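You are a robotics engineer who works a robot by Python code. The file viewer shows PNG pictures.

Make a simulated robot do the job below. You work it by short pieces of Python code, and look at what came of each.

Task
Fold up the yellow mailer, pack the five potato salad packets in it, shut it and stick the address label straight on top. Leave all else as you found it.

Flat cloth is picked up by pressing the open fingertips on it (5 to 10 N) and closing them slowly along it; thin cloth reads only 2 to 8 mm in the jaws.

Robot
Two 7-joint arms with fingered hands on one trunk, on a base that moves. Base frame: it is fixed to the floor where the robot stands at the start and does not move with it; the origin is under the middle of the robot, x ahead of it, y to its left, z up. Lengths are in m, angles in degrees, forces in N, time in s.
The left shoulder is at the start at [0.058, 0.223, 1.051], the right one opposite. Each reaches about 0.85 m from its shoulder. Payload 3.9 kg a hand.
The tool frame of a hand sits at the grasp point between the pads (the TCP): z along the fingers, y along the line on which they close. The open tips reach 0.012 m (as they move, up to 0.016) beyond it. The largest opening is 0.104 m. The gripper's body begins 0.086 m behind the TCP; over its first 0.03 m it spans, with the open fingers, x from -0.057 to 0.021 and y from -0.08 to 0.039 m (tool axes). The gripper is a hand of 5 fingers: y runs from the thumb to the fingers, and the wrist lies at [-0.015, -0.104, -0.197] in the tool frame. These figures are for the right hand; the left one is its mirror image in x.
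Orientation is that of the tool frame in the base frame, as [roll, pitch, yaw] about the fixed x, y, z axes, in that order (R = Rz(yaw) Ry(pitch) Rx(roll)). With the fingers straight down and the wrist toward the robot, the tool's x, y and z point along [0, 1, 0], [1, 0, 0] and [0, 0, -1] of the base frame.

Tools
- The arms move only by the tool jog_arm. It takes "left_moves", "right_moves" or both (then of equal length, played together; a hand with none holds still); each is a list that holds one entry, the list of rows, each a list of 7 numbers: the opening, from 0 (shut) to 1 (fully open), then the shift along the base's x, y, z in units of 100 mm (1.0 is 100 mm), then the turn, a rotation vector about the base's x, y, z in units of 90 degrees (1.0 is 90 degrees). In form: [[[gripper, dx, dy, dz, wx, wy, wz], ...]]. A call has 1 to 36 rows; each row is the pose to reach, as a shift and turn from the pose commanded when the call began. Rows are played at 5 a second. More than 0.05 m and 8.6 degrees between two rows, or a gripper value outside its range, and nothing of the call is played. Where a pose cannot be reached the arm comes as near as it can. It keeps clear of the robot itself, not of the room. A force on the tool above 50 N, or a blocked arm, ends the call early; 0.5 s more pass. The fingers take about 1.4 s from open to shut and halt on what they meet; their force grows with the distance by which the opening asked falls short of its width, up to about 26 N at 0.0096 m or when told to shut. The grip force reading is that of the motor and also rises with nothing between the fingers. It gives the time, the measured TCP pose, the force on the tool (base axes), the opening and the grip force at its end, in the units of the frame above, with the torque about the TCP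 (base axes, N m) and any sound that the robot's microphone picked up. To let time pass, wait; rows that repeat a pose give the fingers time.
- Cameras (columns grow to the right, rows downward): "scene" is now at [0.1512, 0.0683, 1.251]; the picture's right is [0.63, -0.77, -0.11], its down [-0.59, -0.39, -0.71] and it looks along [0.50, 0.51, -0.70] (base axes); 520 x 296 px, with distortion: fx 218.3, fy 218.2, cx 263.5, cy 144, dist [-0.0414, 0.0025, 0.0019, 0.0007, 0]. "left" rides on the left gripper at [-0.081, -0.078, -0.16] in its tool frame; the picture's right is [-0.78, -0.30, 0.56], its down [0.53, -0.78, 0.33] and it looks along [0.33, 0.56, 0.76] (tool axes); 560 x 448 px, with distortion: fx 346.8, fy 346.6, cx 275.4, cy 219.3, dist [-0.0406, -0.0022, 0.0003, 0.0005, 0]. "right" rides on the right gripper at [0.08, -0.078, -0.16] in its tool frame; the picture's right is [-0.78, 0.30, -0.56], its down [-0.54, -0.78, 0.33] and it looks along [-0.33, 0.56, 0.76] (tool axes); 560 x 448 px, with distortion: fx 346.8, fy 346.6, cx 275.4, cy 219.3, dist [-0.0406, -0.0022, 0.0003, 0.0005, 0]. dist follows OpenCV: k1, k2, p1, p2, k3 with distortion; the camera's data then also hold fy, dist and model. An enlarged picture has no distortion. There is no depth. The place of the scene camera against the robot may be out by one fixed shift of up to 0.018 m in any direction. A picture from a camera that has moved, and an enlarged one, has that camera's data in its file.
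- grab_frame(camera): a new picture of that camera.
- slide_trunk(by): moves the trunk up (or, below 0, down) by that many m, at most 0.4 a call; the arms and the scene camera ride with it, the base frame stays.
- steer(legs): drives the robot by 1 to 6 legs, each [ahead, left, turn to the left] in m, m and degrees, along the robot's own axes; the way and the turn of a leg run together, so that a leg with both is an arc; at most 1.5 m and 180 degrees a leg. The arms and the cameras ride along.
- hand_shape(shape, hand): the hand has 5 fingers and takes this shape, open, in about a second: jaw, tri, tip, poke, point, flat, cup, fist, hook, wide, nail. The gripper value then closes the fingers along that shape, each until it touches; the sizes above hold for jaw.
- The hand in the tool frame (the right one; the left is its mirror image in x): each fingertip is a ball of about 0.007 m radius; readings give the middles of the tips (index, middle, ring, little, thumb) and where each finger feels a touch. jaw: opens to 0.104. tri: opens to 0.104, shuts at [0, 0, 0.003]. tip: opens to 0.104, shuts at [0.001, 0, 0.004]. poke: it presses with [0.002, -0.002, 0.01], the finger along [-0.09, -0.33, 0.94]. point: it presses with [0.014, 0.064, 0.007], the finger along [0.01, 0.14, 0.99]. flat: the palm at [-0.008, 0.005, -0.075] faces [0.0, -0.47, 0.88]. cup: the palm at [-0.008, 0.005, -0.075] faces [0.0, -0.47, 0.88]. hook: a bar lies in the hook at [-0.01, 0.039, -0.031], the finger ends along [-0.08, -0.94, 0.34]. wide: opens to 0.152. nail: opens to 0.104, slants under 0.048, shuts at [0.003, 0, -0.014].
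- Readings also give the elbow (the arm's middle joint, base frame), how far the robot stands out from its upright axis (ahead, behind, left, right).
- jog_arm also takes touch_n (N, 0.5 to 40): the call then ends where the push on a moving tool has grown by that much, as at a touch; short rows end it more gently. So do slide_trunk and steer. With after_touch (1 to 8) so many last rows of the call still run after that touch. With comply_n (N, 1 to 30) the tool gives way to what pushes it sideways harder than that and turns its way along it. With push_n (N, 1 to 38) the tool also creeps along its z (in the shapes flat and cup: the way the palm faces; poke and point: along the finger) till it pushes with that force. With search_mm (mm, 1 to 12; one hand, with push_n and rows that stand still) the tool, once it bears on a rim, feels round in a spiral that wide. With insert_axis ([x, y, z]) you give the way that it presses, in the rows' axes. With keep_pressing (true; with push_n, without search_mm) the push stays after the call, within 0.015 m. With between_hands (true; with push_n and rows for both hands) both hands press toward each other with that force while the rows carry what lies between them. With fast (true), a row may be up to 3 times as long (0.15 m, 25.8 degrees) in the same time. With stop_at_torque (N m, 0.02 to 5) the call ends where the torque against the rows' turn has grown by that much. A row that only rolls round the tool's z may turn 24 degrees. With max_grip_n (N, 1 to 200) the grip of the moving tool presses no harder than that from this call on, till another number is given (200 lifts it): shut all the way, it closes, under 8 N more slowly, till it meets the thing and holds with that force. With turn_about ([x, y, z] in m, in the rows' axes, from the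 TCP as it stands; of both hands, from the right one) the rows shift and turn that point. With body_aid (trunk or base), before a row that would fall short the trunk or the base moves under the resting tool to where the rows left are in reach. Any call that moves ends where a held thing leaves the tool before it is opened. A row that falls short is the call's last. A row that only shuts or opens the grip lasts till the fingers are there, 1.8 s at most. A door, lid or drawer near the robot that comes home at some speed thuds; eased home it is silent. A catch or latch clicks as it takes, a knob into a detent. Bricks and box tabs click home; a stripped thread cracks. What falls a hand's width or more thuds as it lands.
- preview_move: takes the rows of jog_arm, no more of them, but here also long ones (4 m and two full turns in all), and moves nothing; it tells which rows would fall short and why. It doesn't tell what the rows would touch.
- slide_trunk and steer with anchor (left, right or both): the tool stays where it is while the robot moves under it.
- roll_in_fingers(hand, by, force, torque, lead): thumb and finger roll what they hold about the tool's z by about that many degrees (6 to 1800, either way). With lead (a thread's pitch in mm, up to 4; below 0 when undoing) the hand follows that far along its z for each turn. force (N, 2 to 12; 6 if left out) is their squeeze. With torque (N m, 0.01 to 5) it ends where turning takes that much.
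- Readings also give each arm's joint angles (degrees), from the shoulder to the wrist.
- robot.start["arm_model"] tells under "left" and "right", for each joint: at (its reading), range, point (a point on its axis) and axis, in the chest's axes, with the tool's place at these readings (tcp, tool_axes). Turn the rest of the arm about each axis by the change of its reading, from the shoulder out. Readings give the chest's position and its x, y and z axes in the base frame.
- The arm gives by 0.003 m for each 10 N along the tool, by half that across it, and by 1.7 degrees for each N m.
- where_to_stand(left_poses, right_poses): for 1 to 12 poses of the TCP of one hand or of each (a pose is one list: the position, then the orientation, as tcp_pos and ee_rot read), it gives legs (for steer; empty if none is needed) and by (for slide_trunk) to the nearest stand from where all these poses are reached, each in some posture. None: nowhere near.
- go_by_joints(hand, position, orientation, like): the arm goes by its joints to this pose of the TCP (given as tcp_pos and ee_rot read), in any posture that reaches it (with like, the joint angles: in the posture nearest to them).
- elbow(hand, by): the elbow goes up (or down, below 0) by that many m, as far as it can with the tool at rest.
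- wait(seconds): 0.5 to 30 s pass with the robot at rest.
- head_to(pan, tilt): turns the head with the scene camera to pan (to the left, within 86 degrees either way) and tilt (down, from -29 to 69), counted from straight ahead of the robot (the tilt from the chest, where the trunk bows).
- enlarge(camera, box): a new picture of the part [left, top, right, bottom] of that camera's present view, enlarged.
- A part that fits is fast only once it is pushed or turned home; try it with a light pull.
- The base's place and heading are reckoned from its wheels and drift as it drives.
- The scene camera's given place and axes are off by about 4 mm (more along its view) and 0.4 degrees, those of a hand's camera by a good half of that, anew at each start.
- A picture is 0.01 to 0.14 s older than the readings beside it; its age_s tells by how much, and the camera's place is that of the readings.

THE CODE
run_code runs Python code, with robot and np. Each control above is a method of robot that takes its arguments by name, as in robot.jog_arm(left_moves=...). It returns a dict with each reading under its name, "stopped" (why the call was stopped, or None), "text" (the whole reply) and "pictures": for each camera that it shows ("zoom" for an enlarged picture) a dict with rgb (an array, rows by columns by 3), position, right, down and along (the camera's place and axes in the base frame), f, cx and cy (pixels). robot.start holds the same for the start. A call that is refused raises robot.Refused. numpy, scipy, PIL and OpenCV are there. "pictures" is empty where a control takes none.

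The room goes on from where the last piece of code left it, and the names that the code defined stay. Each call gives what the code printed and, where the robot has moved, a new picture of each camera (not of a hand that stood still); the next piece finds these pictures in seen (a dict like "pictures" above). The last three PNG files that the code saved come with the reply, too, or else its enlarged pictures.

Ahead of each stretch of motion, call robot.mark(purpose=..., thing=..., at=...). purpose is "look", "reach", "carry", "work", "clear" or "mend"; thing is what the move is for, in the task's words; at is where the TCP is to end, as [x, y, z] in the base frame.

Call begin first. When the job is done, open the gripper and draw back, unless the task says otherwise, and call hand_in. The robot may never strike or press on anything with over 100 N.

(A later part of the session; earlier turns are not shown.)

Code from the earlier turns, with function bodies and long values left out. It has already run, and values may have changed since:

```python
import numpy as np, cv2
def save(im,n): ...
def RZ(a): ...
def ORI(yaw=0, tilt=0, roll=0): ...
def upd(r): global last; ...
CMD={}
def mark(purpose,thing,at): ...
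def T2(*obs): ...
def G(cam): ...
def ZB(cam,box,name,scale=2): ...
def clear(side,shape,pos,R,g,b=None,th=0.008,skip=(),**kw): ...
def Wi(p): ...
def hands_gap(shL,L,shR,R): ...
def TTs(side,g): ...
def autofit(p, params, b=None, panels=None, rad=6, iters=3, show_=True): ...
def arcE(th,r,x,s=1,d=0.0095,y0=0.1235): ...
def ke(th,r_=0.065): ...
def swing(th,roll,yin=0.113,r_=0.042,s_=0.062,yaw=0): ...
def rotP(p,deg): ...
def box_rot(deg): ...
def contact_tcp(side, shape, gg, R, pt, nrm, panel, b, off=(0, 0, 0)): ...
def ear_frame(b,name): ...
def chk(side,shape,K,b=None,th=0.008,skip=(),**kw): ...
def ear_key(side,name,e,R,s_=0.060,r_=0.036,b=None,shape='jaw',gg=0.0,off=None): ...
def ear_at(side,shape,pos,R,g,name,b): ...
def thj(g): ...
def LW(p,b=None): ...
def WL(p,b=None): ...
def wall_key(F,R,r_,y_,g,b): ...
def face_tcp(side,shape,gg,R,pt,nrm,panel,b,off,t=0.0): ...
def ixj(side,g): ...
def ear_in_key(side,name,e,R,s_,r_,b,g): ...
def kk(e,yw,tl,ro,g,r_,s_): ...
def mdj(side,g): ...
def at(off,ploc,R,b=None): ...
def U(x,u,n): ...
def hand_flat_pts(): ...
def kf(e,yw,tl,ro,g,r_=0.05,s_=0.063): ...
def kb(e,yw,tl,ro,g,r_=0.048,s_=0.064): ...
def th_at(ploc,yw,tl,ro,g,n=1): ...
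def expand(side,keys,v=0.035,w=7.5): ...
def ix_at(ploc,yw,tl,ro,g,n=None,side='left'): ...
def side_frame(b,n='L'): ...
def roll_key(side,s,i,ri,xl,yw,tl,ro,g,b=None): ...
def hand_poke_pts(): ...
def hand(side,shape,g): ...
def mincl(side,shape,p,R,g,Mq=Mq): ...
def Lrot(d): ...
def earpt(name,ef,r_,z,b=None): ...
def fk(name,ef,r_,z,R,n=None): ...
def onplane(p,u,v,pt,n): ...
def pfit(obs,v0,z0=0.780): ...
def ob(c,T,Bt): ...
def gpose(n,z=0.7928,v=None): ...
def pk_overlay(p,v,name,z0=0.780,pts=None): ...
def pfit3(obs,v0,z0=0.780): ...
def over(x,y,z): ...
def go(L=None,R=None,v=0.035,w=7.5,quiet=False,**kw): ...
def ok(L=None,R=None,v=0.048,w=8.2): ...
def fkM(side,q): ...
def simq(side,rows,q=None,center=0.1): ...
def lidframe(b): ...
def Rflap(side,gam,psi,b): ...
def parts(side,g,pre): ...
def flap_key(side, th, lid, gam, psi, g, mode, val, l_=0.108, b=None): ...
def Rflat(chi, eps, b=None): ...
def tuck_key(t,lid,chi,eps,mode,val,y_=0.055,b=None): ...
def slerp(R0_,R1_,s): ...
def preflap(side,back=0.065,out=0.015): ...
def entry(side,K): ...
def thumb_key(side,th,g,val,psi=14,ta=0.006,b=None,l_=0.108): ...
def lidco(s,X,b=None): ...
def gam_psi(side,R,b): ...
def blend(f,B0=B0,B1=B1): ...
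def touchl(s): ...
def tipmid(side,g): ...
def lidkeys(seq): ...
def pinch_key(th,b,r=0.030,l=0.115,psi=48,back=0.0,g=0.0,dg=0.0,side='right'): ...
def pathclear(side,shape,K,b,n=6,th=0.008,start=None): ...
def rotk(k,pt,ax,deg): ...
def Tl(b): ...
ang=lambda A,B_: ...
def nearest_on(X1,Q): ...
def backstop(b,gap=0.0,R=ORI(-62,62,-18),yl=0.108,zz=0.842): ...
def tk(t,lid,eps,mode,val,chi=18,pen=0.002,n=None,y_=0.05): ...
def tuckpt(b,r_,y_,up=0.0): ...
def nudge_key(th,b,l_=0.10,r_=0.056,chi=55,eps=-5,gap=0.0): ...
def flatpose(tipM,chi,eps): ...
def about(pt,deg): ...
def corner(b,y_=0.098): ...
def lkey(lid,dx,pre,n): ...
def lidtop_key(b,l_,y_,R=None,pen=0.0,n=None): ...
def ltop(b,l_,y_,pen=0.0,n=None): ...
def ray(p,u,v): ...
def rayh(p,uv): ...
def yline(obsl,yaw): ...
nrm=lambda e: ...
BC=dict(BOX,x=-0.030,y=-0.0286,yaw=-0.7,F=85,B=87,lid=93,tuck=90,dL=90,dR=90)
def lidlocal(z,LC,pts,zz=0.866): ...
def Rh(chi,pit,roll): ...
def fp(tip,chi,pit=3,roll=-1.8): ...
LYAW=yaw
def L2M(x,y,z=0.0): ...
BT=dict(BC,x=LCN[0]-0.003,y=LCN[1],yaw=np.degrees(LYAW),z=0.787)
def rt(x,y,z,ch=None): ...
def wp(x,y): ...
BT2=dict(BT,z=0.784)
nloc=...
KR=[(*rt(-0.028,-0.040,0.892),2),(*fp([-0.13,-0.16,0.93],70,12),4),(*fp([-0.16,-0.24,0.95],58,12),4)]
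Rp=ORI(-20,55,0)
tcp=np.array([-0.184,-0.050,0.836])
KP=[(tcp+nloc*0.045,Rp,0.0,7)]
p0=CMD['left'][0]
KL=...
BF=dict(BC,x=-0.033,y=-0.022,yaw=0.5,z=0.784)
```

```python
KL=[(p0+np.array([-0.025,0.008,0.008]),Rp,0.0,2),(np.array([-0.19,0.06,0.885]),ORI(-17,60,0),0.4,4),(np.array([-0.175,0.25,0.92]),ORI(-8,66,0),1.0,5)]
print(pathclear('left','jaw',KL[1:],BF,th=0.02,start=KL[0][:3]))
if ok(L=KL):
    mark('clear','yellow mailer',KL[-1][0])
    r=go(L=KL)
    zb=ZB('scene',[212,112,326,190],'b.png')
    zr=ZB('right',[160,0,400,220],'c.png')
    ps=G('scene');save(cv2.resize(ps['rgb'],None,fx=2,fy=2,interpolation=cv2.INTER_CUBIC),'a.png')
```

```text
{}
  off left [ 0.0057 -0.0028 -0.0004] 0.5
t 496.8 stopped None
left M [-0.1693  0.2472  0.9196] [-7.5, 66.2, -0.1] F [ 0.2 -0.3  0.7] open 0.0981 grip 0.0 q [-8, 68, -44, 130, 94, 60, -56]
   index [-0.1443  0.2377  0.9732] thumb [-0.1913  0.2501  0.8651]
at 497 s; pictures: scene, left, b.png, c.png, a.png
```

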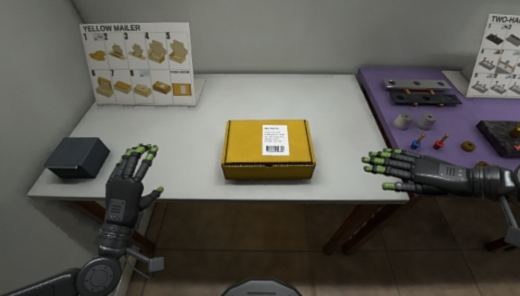

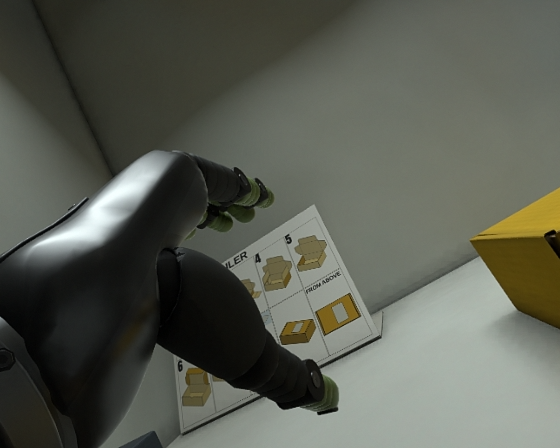

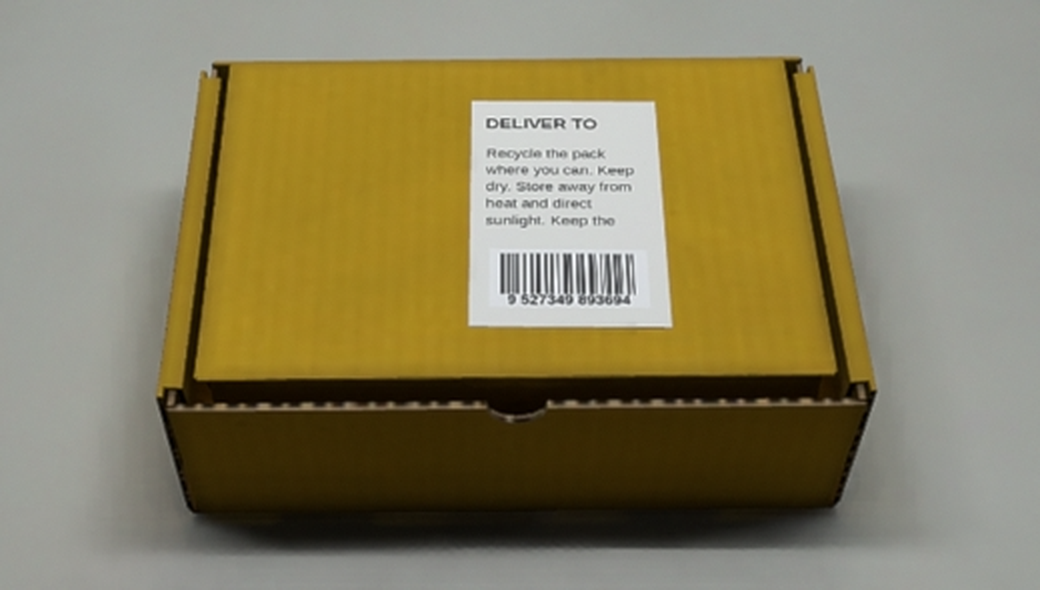

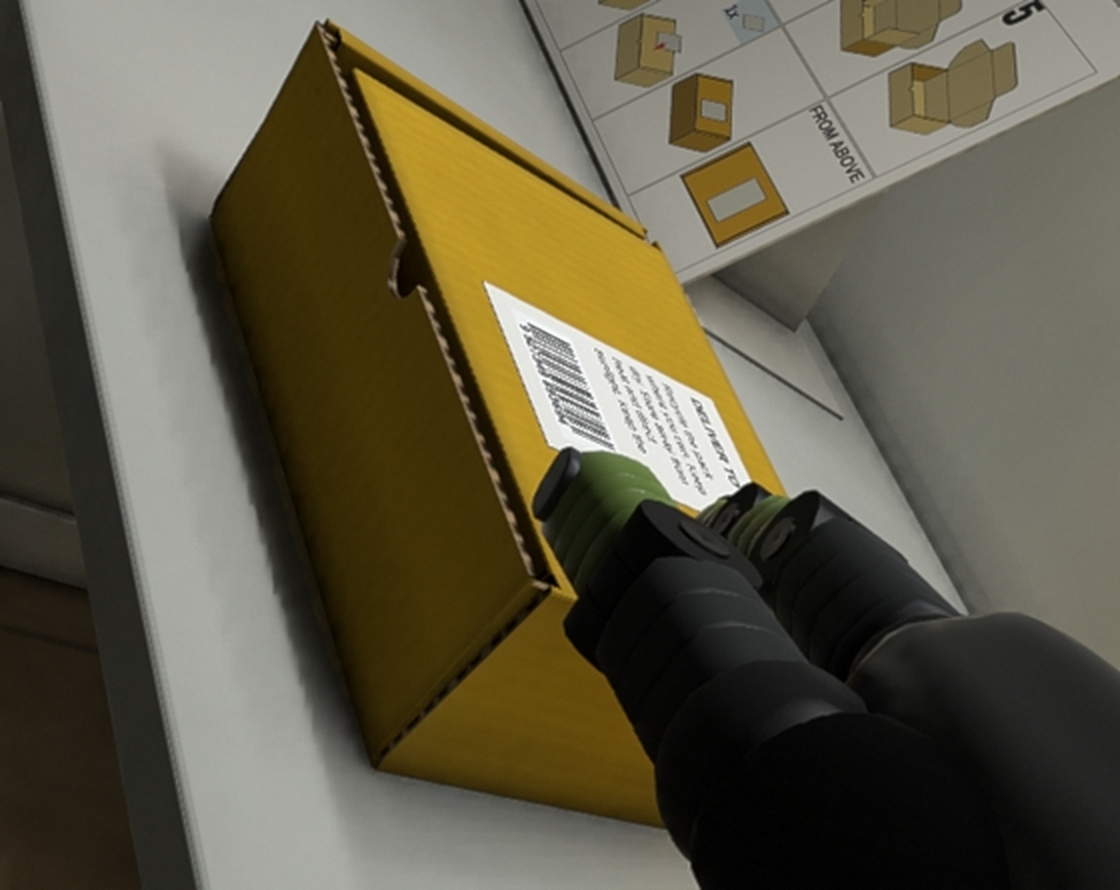

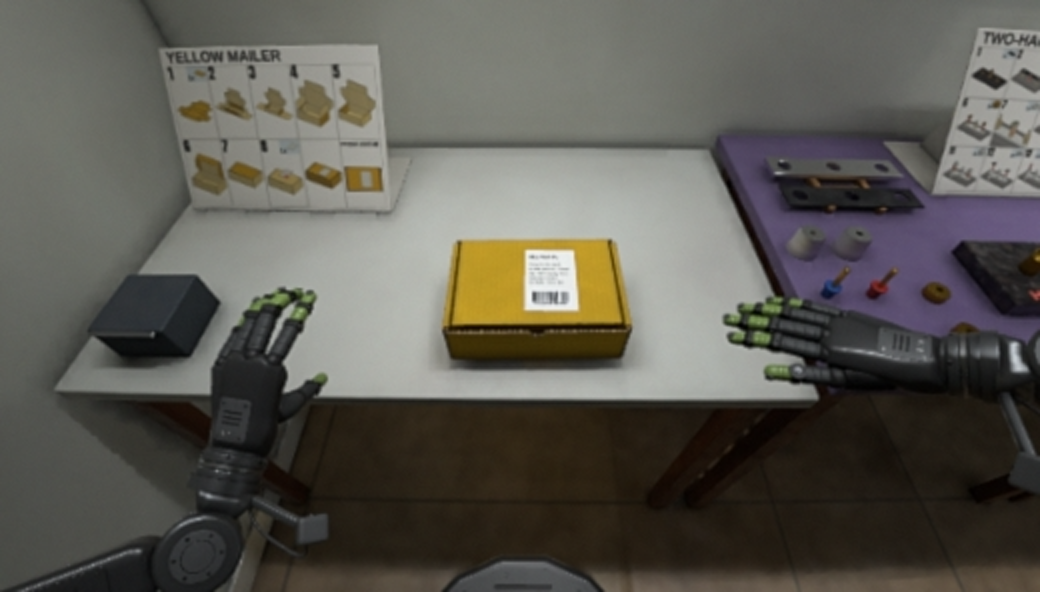

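```python
LC=[(231,62),(783,59),(836,374),(195,380)]
c,yw,Q=lidlocal(zb,LC,[(472,100),(654,101),(672,327),(469,326)]);print(c.round(4),round(yw,2),Q.round(4),Q.mean(0).round(4))
print([round(float(np.degrees(np.arctan2(*(Q[a]-Q[b])[[1,0]]))),2) for a,b in((0,3),(1,2))],[round(float(np.degrees(np.arctan2(*(Q[a]-Q[b])[[1,0]]))-90),2) for a,b in((0,1),(3,2))])
print('lid FL',T2((zb,195,380),(zr,353,68)),'label NL',T2((zb,469,326),(zr,484,281)),'label FL',T2((zb,472,100),(zr,708,398)))
r=upd(robot.wait(seconds=3));print([l for l in r['text'].split('\n') if 'sound' in l or 'mean' in l])
zb2=ZB('scene',[212,112,326,190],'b.png')
print(np.abs(zb2['rgb'].astype(int)-zb['rgb'].astype(int)).mean())
save(cv2.resize(robot.start['pictures']['scene']['rgb'],None,fx=2,fy=2,interpolation=cv2.INTER_CUBIC),'a.png')
zp=ZB('scene',[340,10,520,200],'c.png')
```

```text
[-0.0266 -0.0206  0.866 ] 1.36 [[ 0.0579  0.0149  0.    ]
 [ 0.0566 -0.0603  0.    ]
 [-0.0592 -0.0579  0.    ]
 [-0.058   0.017   0.    ]] [-0.0007 -0.0216  0.    ]
[-1.01, -1.2] [-0.97, -0.9]
lid FL (array([-0.10728376,  0.0940886 ,  0.86128671]), [0.0001, 0.0001]) label NL (array([-0.08284685, -0.00499038,  0.86316501]), [0.0, 0.0]) label FL (array([ 0.02956559, -0.004099  ,  0.86667364]), [0.0006, 0.0006])
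['left_mean force: [0.1, -0.01, 0.01]', 'right_mean force: [0.02, -0.01, -0.17]']
0.84335506301608
at 500 s; pictures: scene, b.png, a.png, c.png
```

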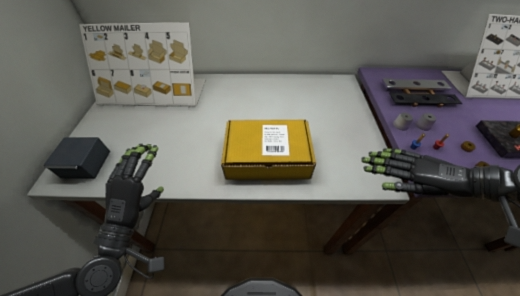

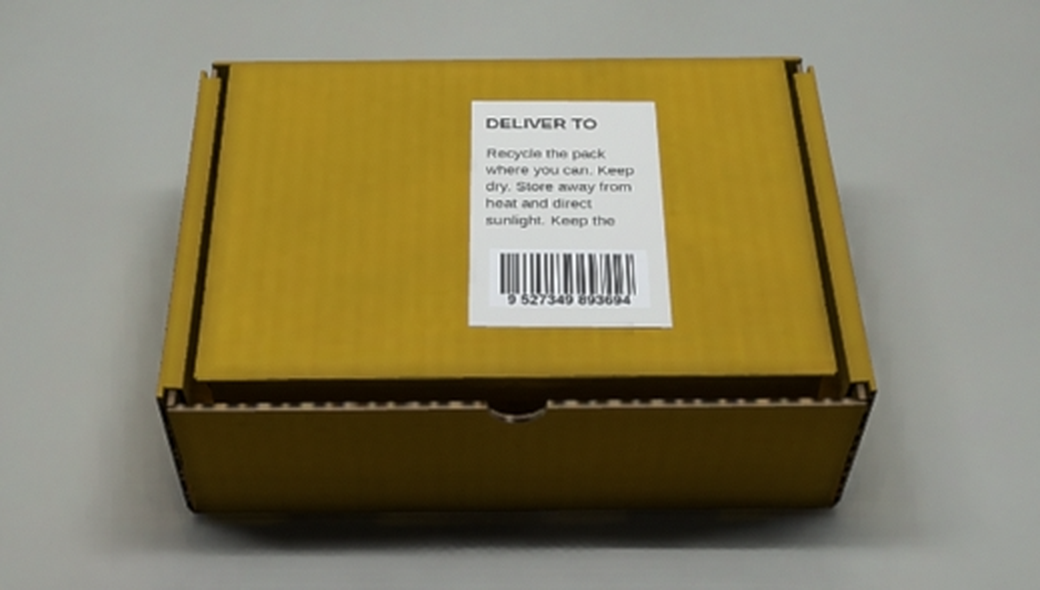

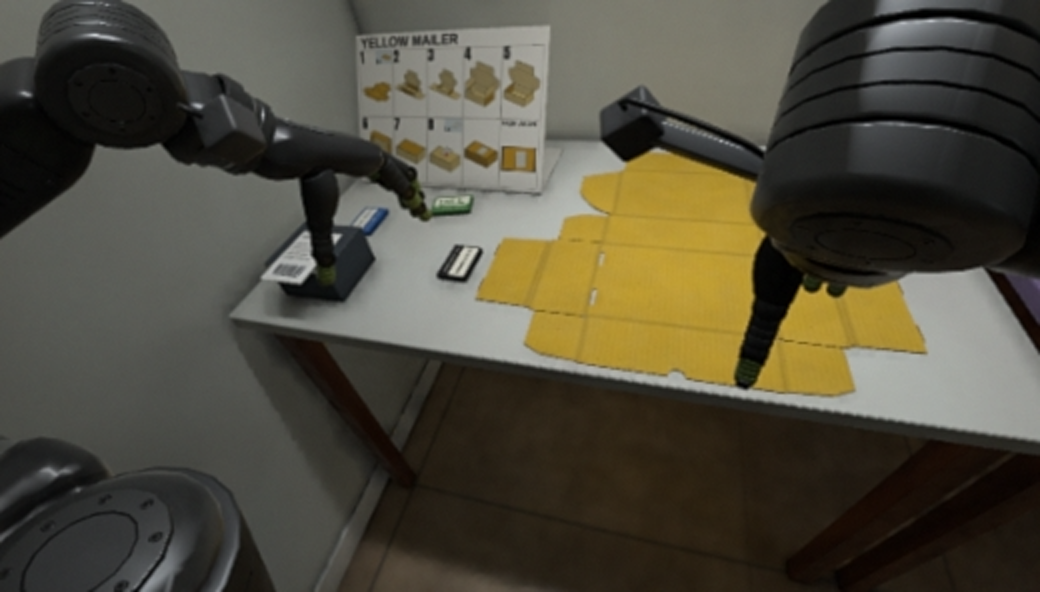

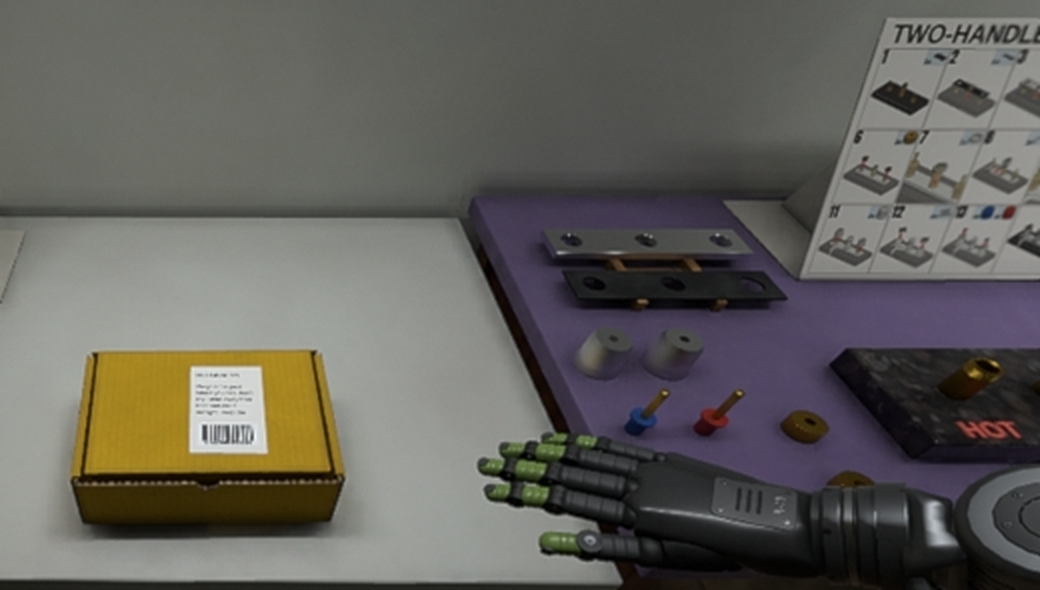

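Request:
hand_in()

```text
Handed in.
```

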